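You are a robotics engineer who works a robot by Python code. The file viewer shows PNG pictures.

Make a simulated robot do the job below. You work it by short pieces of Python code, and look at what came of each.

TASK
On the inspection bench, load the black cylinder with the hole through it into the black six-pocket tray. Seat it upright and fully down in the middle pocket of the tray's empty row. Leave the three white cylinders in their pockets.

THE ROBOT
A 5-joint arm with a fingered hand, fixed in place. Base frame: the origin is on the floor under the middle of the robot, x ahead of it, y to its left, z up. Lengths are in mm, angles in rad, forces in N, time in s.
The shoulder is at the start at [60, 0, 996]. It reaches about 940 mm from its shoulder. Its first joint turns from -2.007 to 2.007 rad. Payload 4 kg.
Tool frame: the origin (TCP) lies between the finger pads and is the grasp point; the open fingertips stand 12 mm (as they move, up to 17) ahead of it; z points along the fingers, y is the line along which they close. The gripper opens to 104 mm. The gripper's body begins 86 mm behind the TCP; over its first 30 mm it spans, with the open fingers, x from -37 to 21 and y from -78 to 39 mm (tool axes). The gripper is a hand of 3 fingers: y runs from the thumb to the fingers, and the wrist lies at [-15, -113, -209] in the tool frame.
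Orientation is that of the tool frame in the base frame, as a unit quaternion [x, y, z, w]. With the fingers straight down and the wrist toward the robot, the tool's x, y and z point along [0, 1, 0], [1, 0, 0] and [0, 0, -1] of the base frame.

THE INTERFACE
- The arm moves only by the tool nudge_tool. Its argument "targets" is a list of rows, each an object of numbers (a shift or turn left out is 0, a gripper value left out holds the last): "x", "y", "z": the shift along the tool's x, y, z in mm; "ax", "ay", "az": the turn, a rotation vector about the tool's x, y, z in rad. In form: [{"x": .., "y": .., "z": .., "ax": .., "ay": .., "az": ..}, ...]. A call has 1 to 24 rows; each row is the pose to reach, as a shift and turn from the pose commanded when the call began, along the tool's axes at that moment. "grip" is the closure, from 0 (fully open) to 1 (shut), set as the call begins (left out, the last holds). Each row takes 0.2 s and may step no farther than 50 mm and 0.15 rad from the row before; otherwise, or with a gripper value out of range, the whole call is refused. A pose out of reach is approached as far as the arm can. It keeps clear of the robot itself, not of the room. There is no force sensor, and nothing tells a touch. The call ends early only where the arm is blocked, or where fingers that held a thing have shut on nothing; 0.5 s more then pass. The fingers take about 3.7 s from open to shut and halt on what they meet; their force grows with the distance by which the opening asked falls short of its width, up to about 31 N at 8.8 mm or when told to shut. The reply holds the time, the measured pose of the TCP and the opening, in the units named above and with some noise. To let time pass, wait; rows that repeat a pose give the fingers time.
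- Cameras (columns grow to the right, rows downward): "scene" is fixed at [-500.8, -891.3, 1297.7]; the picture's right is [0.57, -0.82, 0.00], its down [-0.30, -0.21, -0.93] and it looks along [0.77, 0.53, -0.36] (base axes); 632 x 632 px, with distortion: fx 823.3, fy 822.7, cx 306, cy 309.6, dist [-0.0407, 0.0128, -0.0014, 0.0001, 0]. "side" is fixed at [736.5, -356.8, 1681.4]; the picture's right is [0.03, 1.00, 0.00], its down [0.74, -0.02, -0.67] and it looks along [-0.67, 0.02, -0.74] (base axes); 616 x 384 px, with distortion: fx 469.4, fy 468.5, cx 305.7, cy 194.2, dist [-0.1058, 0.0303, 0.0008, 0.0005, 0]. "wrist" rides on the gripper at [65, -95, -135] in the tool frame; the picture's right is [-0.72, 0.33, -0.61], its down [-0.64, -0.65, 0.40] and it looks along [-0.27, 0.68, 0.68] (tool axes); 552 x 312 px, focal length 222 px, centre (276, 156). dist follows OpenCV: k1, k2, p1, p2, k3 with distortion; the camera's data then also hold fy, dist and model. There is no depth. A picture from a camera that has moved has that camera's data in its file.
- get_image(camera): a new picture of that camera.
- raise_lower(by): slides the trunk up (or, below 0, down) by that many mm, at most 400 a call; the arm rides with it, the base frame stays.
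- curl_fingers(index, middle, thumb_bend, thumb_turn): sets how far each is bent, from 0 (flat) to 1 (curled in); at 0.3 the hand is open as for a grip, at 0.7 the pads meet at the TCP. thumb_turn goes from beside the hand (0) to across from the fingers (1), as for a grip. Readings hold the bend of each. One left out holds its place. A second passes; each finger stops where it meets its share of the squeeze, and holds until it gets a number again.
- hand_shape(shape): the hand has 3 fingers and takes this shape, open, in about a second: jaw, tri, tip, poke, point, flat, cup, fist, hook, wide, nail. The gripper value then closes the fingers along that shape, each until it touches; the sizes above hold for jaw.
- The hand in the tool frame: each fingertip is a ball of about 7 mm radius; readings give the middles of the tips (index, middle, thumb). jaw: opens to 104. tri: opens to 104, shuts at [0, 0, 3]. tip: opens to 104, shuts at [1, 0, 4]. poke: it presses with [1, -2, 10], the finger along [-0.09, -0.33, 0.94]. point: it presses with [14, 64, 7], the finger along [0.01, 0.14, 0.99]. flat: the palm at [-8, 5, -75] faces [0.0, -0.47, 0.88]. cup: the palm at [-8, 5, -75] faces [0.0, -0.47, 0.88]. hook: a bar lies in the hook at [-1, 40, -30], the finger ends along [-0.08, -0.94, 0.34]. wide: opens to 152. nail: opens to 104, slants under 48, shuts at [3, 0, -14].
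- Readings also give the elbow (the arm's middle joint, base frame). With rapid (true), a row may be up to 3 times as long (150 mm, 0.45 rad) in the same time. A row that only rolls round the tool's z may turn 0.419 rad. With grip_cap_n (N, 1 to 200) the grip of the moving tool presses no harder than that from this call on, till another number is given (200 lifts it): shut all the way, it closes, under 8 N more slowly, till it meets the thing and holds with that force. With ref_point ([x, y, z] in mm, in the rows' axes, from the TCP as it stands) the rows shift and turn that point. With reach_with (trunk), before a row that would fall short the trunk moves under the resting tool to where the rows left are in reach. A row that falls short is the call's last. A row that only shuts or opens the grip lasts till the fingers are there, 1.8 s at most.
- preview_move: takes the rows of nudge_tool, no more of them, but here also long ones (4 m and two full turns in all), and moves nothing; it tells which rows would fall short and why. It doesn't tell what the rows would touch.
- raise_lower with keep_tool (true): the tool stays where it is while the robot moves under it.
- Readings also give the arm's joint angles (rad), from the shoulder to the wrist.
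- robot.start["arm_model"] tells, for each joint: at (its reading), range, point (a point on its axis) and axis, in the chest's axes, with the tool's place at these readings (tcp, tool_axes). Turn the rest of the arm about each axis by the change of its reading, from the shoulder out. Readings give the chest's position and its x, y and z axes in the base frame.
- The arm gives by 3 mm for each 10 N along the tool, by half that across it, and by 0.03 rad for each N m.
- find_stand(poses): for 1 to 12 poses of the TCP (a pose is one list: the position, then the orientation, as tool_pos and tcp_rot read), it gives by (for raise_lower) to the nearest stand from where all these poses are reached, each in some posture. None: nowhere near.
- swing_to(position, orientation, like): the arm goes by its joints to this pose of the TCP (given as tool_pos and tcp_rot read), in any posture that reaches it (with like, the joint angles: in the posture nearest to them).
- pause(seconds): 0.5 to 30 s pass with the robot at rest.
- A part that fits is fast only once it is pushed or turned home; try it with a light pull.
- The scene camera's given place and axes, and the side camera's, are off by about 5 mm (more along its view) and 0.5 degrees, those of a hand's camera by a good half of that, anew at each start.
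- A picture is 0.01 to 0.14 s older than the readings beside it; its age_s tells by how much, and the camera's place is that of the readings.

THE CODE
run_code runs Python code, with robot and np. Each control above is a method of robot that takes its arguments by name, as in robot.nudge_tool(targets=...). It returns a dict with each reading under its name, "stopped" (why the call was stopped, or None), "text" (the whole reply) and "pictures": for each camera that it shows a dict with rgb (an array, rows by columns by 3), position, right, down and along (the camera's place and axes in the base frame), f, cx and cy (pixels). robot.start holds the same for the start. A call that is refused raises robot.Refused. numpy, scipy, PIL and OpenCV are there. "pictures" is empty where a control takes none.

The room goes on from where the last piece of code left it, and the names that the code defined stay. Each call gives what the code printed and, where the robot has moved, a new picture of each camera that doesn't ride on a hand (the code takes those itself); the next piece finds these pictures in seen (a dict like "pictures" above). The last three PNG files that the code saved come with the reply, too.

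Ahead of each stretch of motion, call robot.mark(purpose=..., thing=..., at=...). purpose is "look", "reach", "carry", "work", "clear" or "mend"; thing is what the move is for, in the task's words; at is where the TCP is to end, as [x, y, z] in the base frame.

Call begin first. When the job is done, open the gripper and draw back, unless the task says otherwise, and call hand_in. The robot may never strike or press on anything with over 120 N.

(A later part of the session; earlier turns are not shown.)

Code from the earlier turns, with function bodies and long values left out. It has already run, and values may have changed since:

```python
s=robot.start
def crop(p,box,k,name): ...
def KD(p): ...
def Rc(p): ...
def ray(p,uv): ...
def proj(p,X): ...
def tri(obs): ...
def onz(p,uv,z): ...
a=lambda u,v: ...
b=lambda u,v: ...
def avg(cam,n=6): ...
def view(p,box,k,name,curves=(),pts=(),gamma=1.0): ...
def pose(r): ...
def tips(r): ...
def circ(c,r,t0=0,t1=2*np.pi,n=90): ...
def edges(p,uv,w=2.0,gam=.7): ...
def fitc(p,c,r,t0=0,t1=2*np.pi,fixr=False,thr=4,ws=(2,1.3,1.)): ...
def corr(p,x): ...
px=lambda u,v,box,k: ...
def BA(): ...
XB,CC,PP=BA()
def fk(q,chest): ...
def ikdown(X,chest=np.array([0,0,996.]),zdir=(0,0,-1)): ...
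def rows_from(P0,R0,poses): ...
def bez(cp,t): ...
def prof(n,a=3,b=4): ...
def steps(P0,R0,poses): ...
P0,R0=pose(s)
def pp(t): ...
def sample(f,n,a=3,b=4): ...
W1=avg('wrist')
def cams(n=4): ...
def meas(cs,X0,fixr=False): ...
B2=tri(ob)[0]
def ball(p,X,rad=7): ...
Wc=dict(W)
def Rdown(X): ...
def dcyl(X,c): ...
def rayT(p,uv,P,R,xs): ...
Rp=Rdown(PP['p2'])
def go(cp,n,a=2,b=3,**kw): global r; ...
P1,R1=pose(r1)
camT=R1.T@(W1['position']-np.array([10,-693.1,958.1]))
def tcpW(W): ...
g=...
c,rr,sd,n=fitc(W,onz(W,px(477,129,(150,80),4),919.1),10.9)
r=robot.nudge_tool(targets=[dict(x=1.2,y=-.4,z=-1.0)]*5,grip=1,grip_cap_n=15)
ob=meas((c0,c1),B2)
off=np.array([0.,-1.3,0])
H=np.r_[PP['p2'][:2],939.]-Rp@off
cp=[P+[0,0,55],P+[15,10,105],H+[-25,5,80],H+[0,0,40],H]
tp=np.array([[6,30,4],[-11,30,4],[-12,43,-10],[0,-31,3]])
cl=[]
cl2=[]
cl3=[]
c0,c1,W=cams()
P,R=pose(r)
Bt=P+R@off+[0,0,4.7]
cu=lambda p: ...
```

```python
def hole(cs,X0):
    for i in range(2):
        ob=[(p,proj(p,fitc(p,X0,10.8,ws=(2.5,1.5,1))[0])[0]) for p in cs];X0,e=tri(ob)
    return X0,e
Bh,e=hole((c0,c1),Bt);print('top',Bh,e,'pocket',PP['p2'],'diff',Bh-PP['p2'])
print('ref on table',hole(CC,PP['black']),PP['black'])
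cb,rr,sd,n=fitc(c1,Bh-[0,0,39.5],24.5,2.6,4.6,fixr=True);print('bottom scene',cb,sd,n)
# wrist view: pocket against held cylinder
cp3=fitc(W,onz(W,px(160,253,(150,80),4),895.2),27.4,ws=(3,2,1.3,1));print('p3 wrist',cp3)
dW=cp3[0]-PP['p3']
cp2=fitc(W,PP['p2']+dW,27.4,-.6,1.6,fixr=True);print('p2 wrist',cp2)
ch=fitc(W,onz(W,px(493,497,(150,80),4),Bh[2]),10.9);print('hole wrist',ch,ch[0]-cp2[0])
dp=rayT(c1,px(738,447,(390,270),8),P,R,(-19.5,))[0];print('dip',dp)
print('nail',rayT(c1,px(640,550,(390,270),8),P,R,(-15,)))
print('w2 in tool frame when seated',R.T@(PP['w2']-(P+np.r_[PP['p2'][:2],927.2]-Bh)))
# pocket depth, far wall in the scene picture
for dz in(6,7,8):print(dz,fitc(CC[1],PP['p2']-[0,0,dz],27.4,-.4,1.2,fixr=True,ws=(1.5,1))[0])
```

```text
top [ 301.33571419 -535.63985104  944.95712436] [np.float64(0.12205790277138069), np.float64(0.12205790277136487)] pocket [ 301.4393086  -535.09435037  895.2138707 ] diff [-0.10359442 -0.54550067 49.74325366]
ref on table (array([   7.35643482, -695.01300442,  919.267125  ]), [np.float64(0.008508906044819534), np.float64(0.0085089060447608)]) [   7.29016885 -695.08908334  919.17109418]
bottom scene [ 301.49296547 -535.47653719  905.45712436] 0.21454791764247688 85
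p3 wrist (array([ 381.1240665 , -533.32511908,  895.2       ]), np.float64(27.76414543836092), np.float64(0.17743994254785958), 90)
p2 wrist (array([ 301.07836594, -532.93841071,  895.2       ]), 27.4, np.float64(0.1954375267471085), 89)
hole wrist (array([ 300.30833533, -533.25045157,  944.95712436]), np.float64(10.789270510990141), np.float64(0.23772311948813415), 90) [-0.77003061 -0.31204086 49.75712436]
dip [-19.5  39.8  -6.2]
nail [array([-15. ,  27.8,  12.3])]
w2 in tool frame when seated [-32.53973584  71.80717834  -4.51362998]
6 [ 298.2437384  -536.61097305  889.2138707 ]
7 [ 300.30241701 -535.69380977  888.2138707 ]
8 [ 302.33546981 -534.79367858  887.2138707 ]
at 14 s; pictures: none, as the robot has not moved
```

```python
D=np.array([.3,.7,-19.0]);Wh=W
robot.mark(purpose='carry',thing="black cylinder, into the middle pocket of the tray's empty row",at=[float(v) for v in P+D])
path=go([P+D*[1,1,.3],P+D],5,1,3)
c0,c1,W=cams()
P,R=pose(r)
Bs,e=hole((c0,c1),np.r_[PP['p2'][:2],927.2]);print('top',Bs,e,'white',hole((c0,c1),PP['w3']))
cu=lambda p:[proj(p,circ(Bs,25)),proj(p,circ(PP['p2'],27.4)),proj(p,circ(PP['w2'],25))]
view(c1,(390,270,540,400),8,'a.png',cu(c1),gamma=.55)
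view(c0,(140,250,240,335),11,'b.png',cu(c0),gamma=.6)
view(W,(150,80,400,312),4,'c.png',gamma=.6)
```

```text
clock: 14.8
tool_pos: [303.6, -537.1, 921.5]
tcp_rot: [0.98, 0.199, -0.002, 0.0]
grip_width: 42.1
shape: jaw
bend: [0.55, 0.55, 0.54, 1.0]
fingertips: [[5.9, 27.5, 4.4], [-11.4, 27.1, 4.3], [0.1, -30.6, 2.6]]
joint angles: [1.171, 0.382, 0.0, 1.778, 0.0, 0.339, -0.002]
elbow: [122.9, -150.7, 1299.5]
joints allow a turn about the tool's z of: [0.0, 0.0]
trunk travel left (down, up): [-509.0, 481.0]
chest position: [0.3, 0.5, 997.2]
chest axes: [[1.0, 0.0, 0.0001], [0.0, 1.0, -0.0001], [-0.0001, 0.0001, 1.0]] None
top [ 301.54207241 -536.16330171  927.40495797] [np.float64(0.03320042456520219), np.float64(0.03320042456550091)] white (array([ 381.15764619, -615.0332775 ,  927.07998428]), [np.float64(0.05423422661214368), np.float64(0.05423422661229961)])
at 15 s; pictures: scene, side, a.png, b.png, c.png
```

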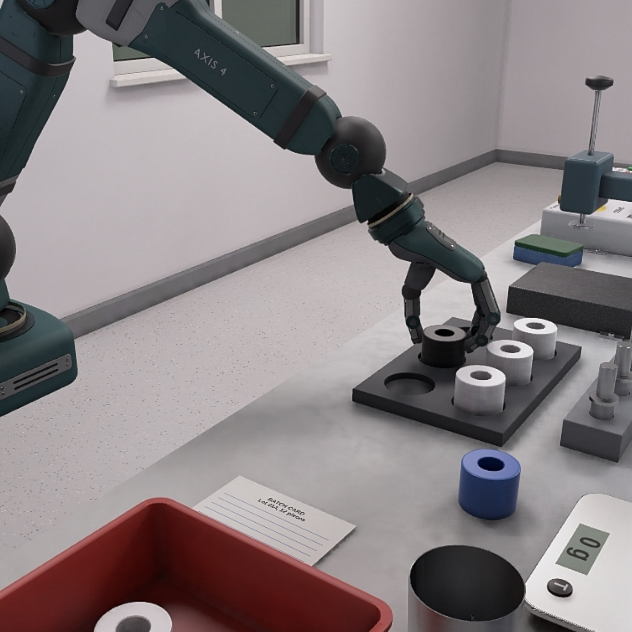

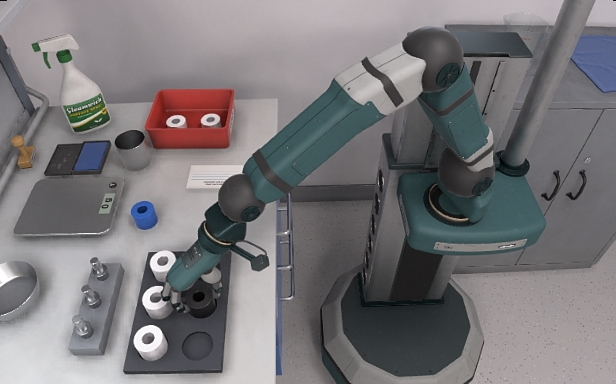

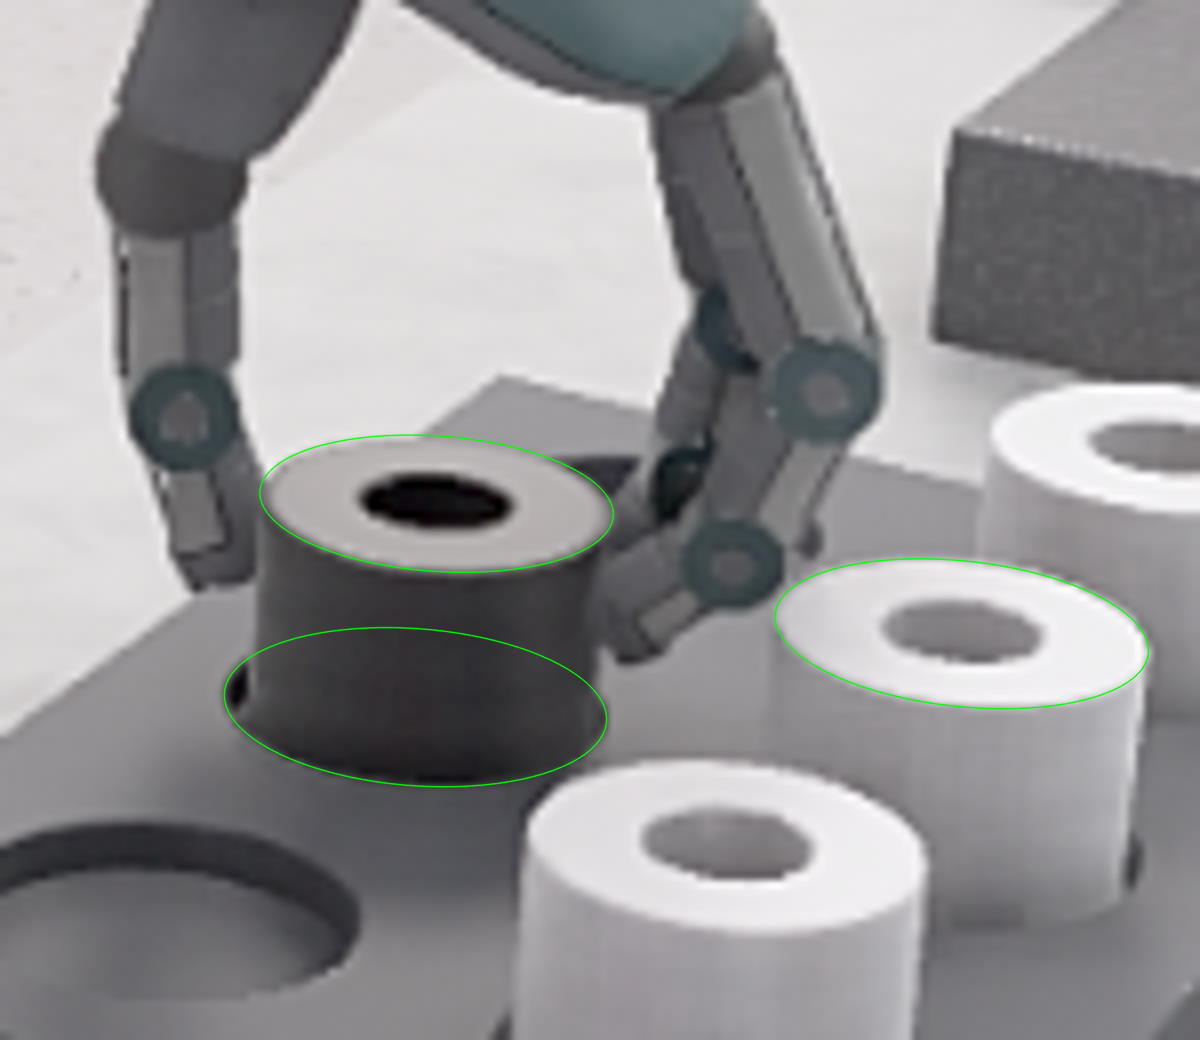

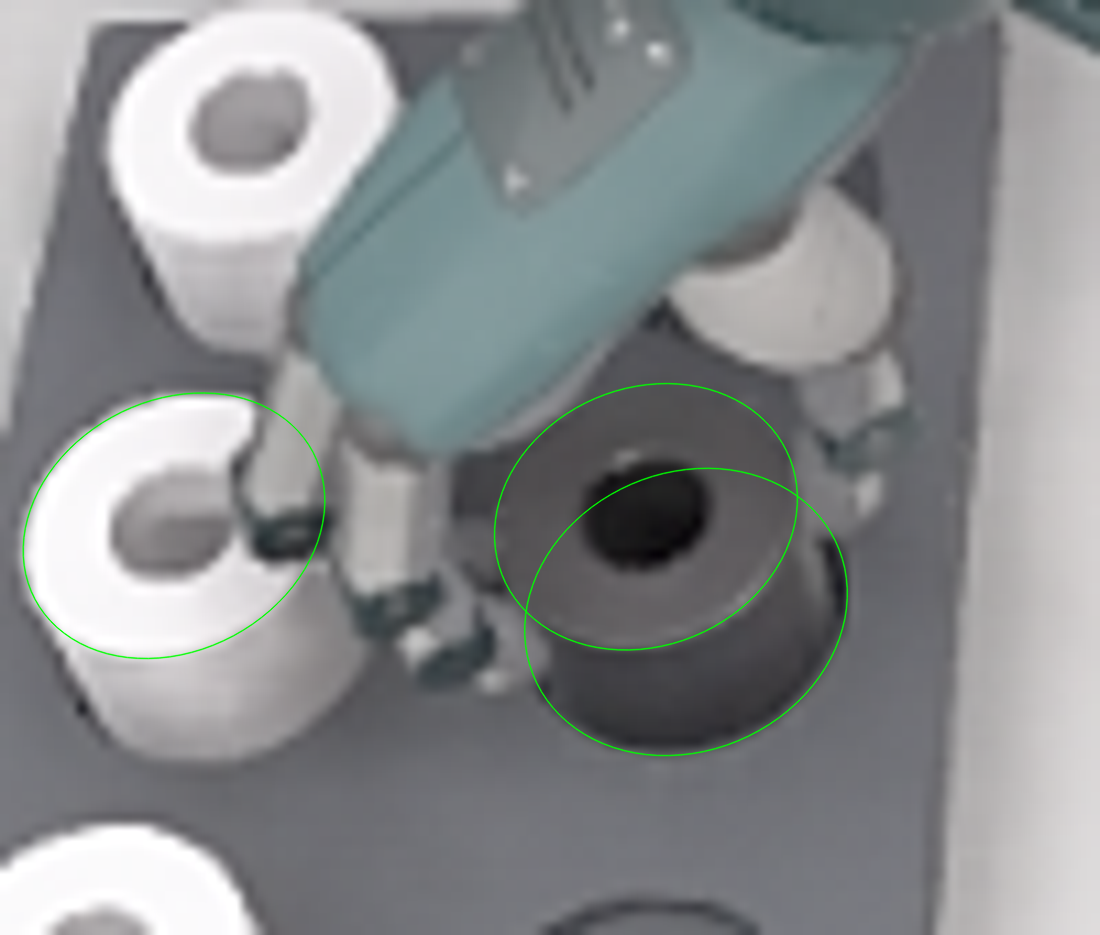

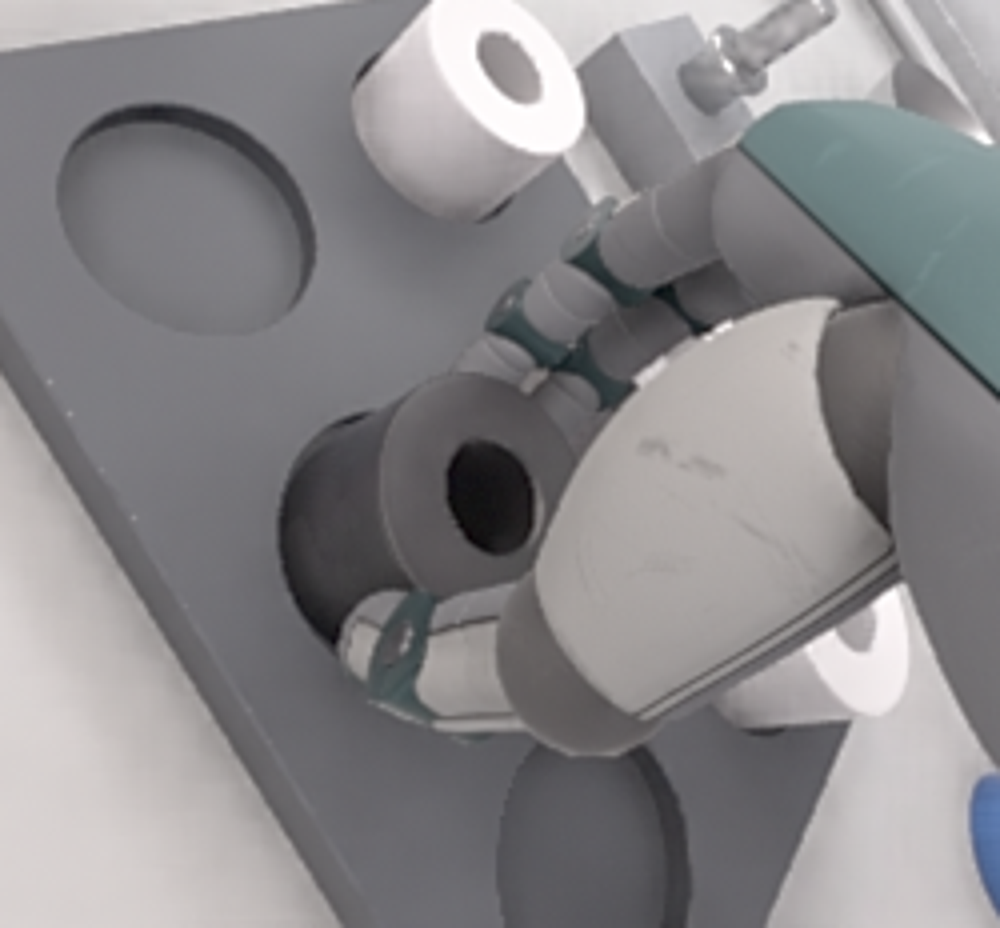

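```python
E=P+[0,0,115]-Rp[:,1]*70
robot.mark(purpose='clear',thing='black cylinder seated in the tray',at=[float(v) for v in E])
r=robot.nudge_tool(targets=[dict(y=-.6),dict(y=-1.2),dict(y=-1.6),dict(y=-1.7)],grip=.475);print(r['text'],r['stopped'])
c0,c1,W=cams()
Bs,e=hole((c0,c1),Bs);print('top',Bs,e)
print([round(dcyl(X[None],Bs)-7,1) for X in tips(r)])
view(c1,(390,270,540,400),8,'a.png',cu(c1),gamma=.55)
view(W,(150,80,400,312),4,'c.png',gamma=.6)
```

```text
clock: 16.5
tool_pos: [301.6, -535.0, 919.3]
tcp_rot: [0.98, 0.199, -0.001, -0.001]
grip_width: 55.2
shape: jaw
bend: [0.49, 0.49, 0.49, 1.0]
fingertips: [[6.4, 35.4, 3.4], [-11.1, 34.6, 4.1], [-0.2, -36.2, 3.2]]
joint angles: [1.171, 0.379, 0.0, 1.789, 0.0, 0.333, -0.002]
elbow: [124.2, -145.0, 1299.2]
joints allow a turn about the tool's z of: [0.0, 0.0]
trunk travel left (down, up): [-509.0, 481.0]
chest position: [0.4, 0.4, 997.1]
chest axes: [[1.0, 0.0, 0.0], [0.0, 1.0, 0.0], [0.0, 0.0, 1.0]] None
top [ 301.30180961 -535.04157659  927.30765048] [np.float64(0.1131103608902929), np.float64(0.11311036089009496)]
[np.float64(4.1), np.float64(4.3), np.float64(4.1)]
at 17 s; pictures: scene, side, a.png, c.png
```

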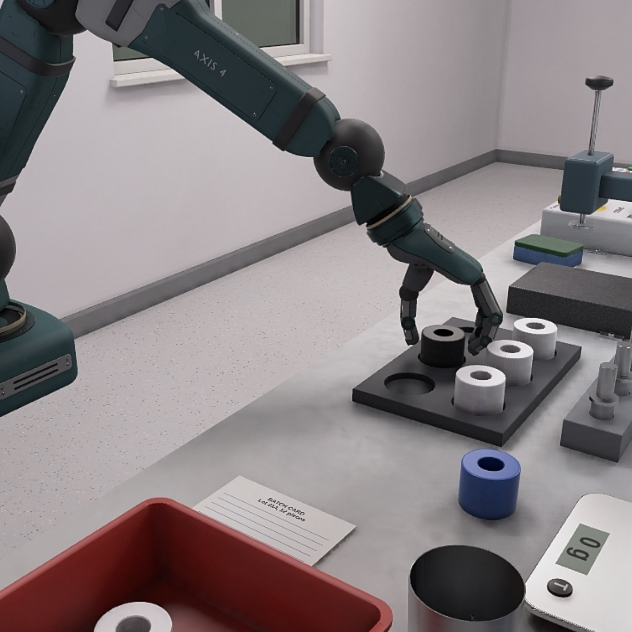

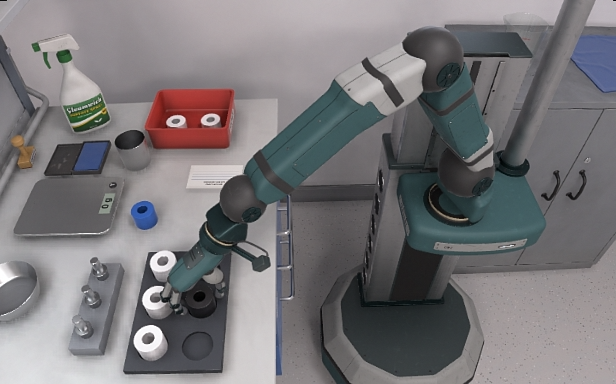

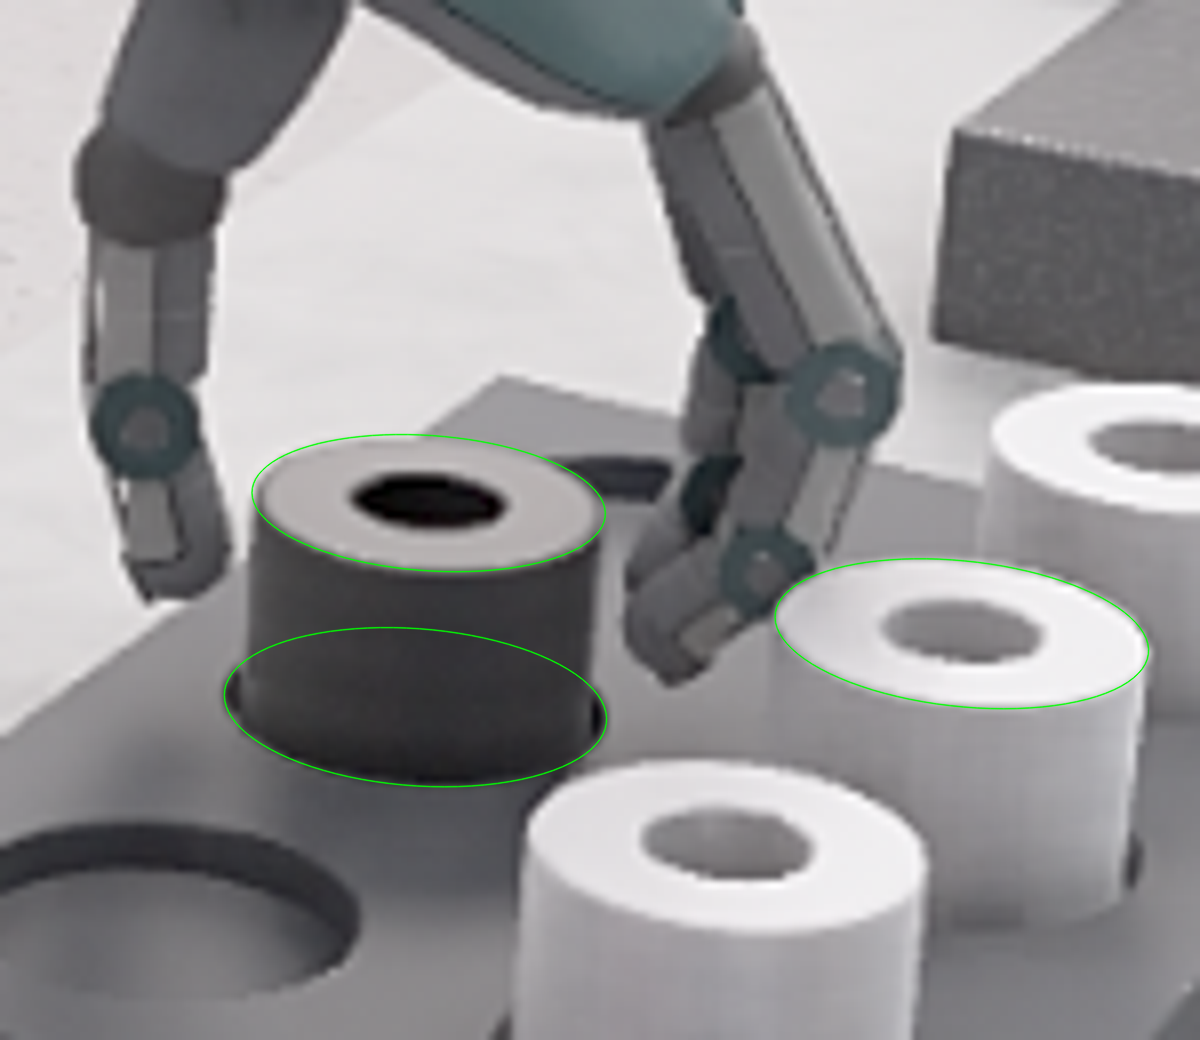

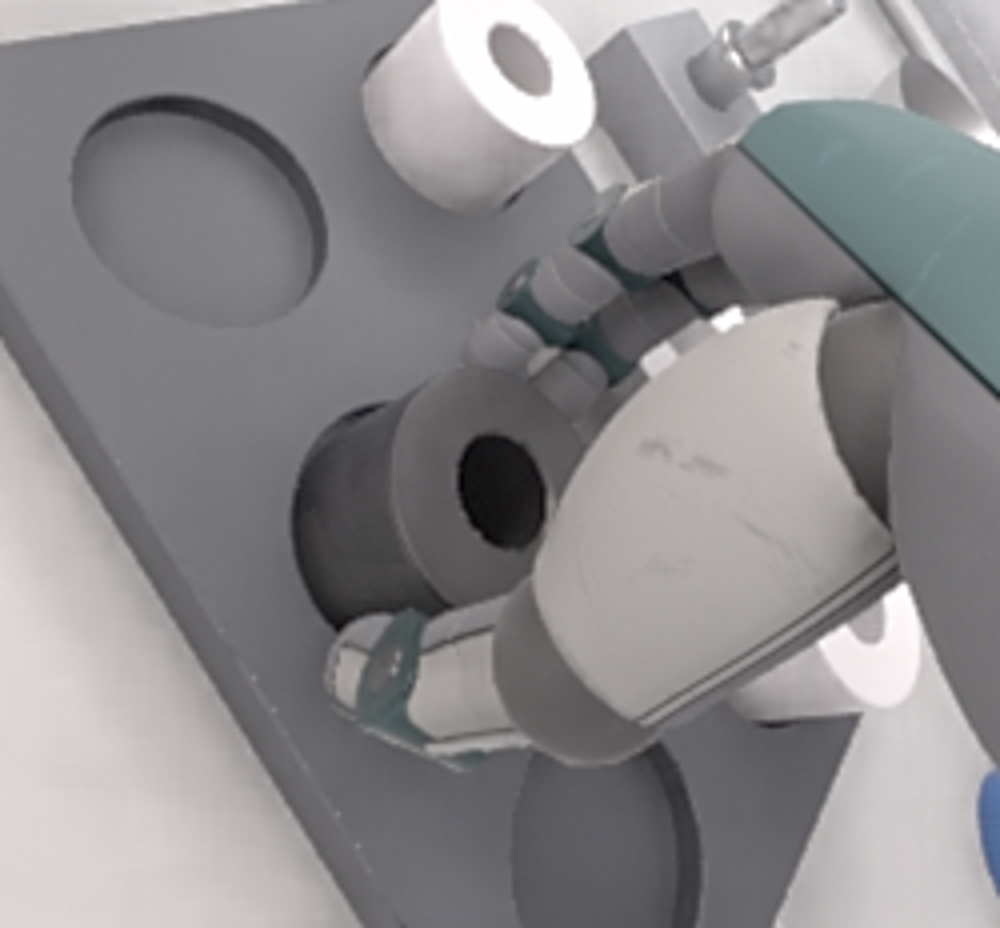

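```python
robot.mark(purpose='clear',thing='black cylinder seated in the tray',at=[float(v) for v in E])
r=robot.nudge_tool(targets=[dict(z=-6.),dict(z=-18.),dict(z=-36.)]);print(r['tool_pos'],r['stopped'])
assert r['stopped'] is None
P,R=pose(r)
path=go([P+[0,0,45],E],8,1,4,grip=0)
c0,c1,W=cams()
print('black',hole((c0,c1),Bs),'pocket',PP['p2'])
for k in('w1','w2','w3','blue'):
    print(k,(fitc(c1,PP[k],10.8)[0]-fitc(CC[1],PP[k],10.8)[0]).round(2))
print('tray',(fitc(c1,PP['p1'],27.4)[0]-PP['p1']).round(2))
view(c1,(345,290,595,450),5,'a.png',gamma=.65)
view(c0,(110,230,250,384),7,'b.png',gamma=.65)
view(W,(0,0,552,312),2,'c.png',gamma=.7)
```

```text
[303.2, -536.0, 956.9] None
clock: 19.4
tool_pos: [274.8, -471.9, 1036.0]
tcp_rot: [0.98, 0.199, -0.002, 0.0]
grip_width: 96.7
shape: jaw
bend: [0.31, 0.3, 0.34, 0.97]
fingertips: [[5.2, 57.8, 2.6], [-12.3, 59.3, 3.7], [0.1, -58.5, 1.5]]
joint angles: [1.173, 0.068, 0.0, 1.854, 0.0, 0.579, -0.003]
elbow: [84.5, -55.3, 1332.9]
joints allow a turn about the tool's z of: [0.0, 0.0]
trunk travel left (down, up): [-509.0, 481.0]
chest position: [0.3, 0.5, 997.1]
chest axes: [[1.0, 0.0, 0.0001], [0.0, 1.0, -0.0001], [-0.0001, 0.0001, 1.0]] None
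black (array([ 301.25265442, -535.13224854,  927.27280391]), [np.float64(0.09582619124179881), np.float64(0.09582619124176833)]) pocket [ 301.4393086  -535.09435037  895.2138707 ]
w1 [ 0.14 -0.05  0.  ]
w2 [ 0.   -0.02  0.  ]
w3 [ 0.01 -0.01  0.  ]
blue [-0.01 -0.01  0.  ]
tray [-0.02  0.01  0.  ]
at 21 s; pictures: scene, side, a.png, b.png, c.png
```

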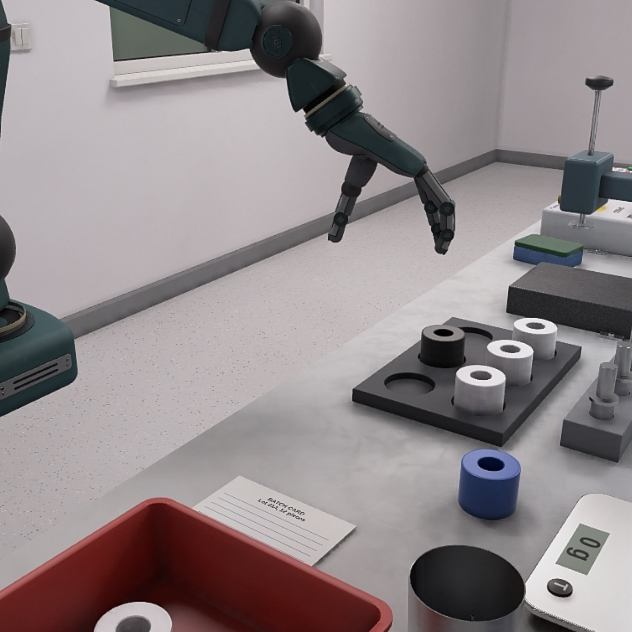

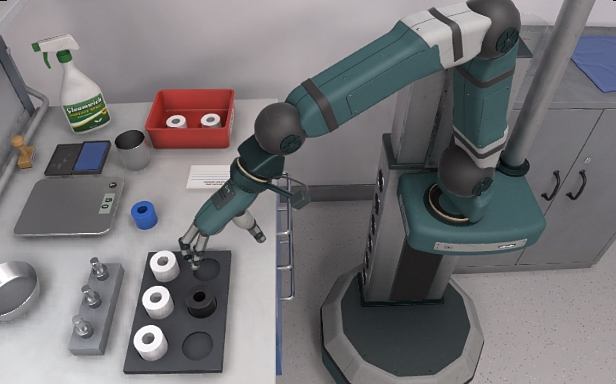

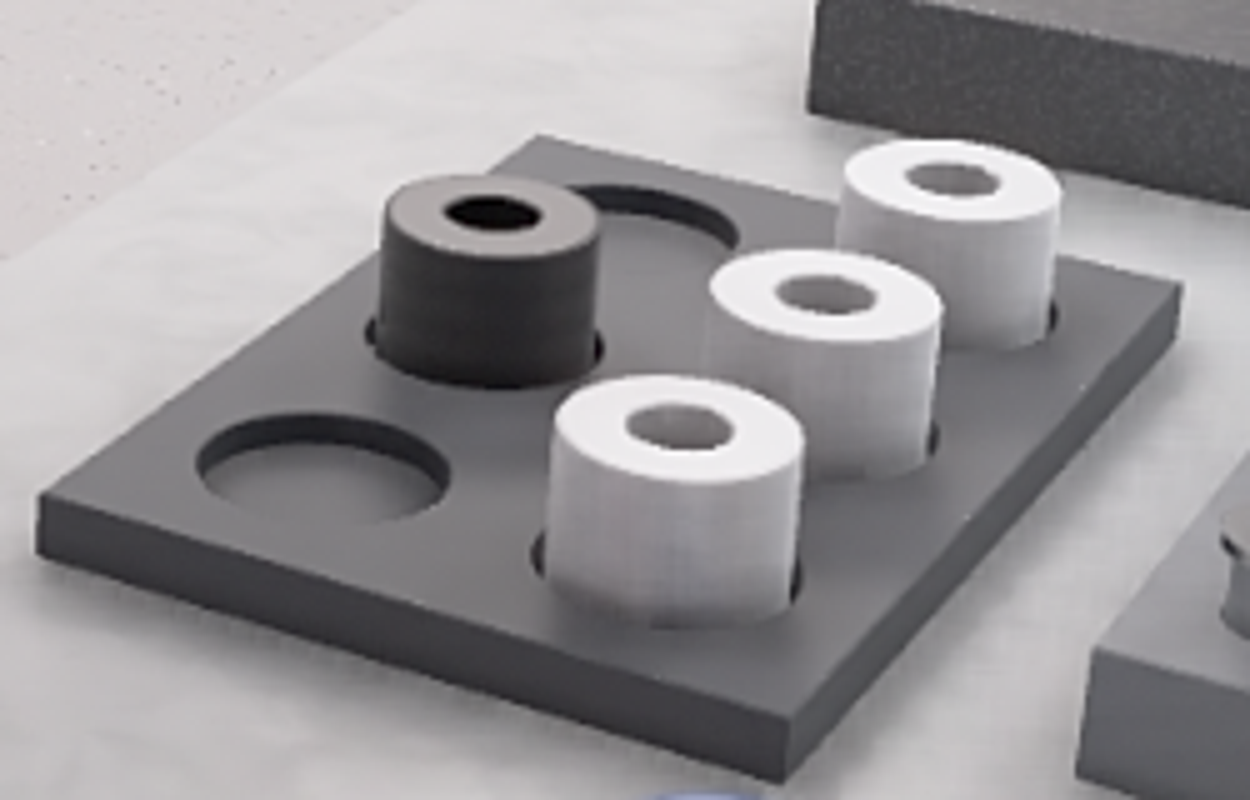

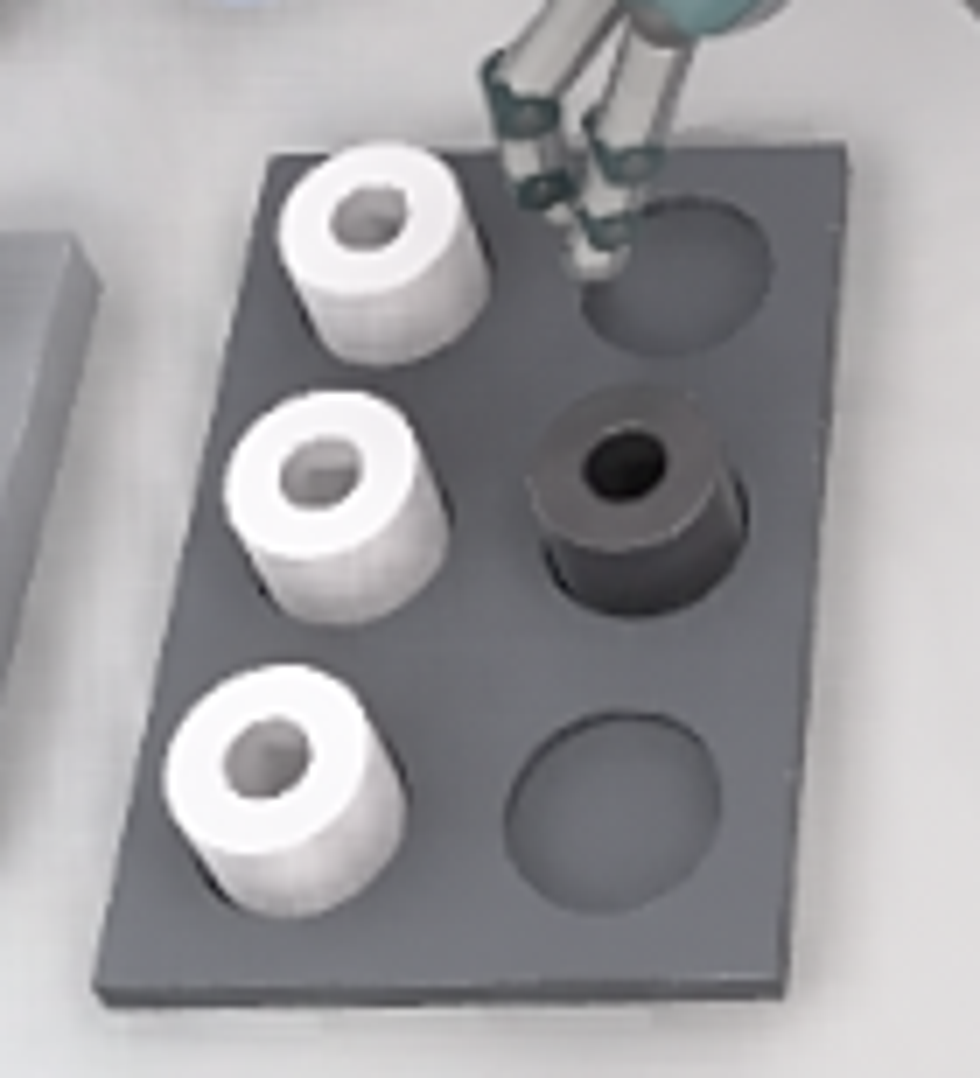

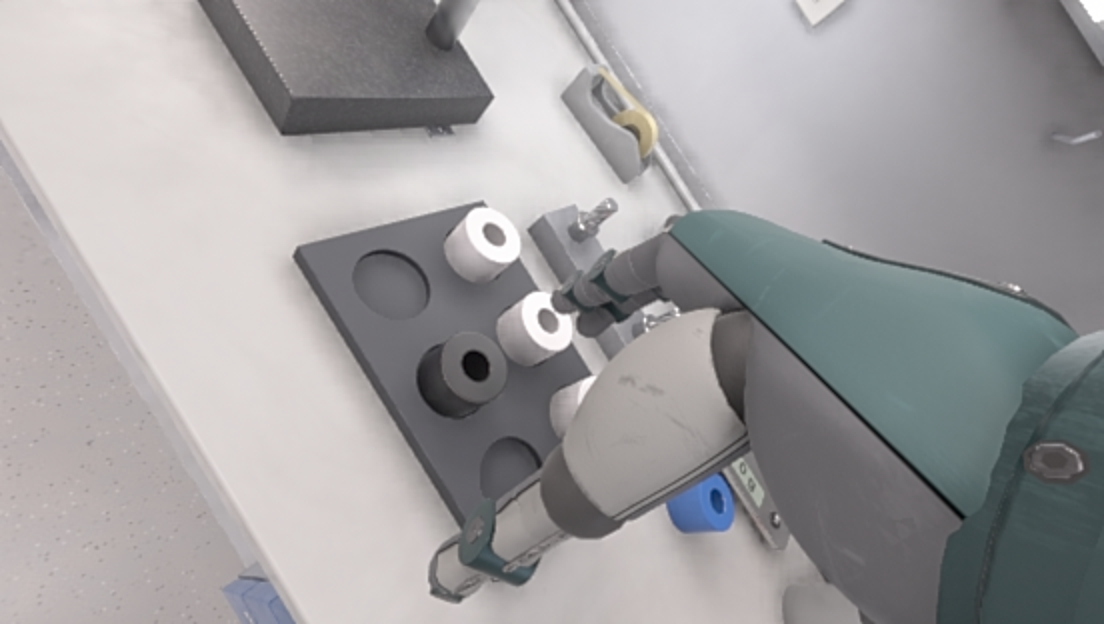

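Request:
hand_in()

```text
Handed in.
```

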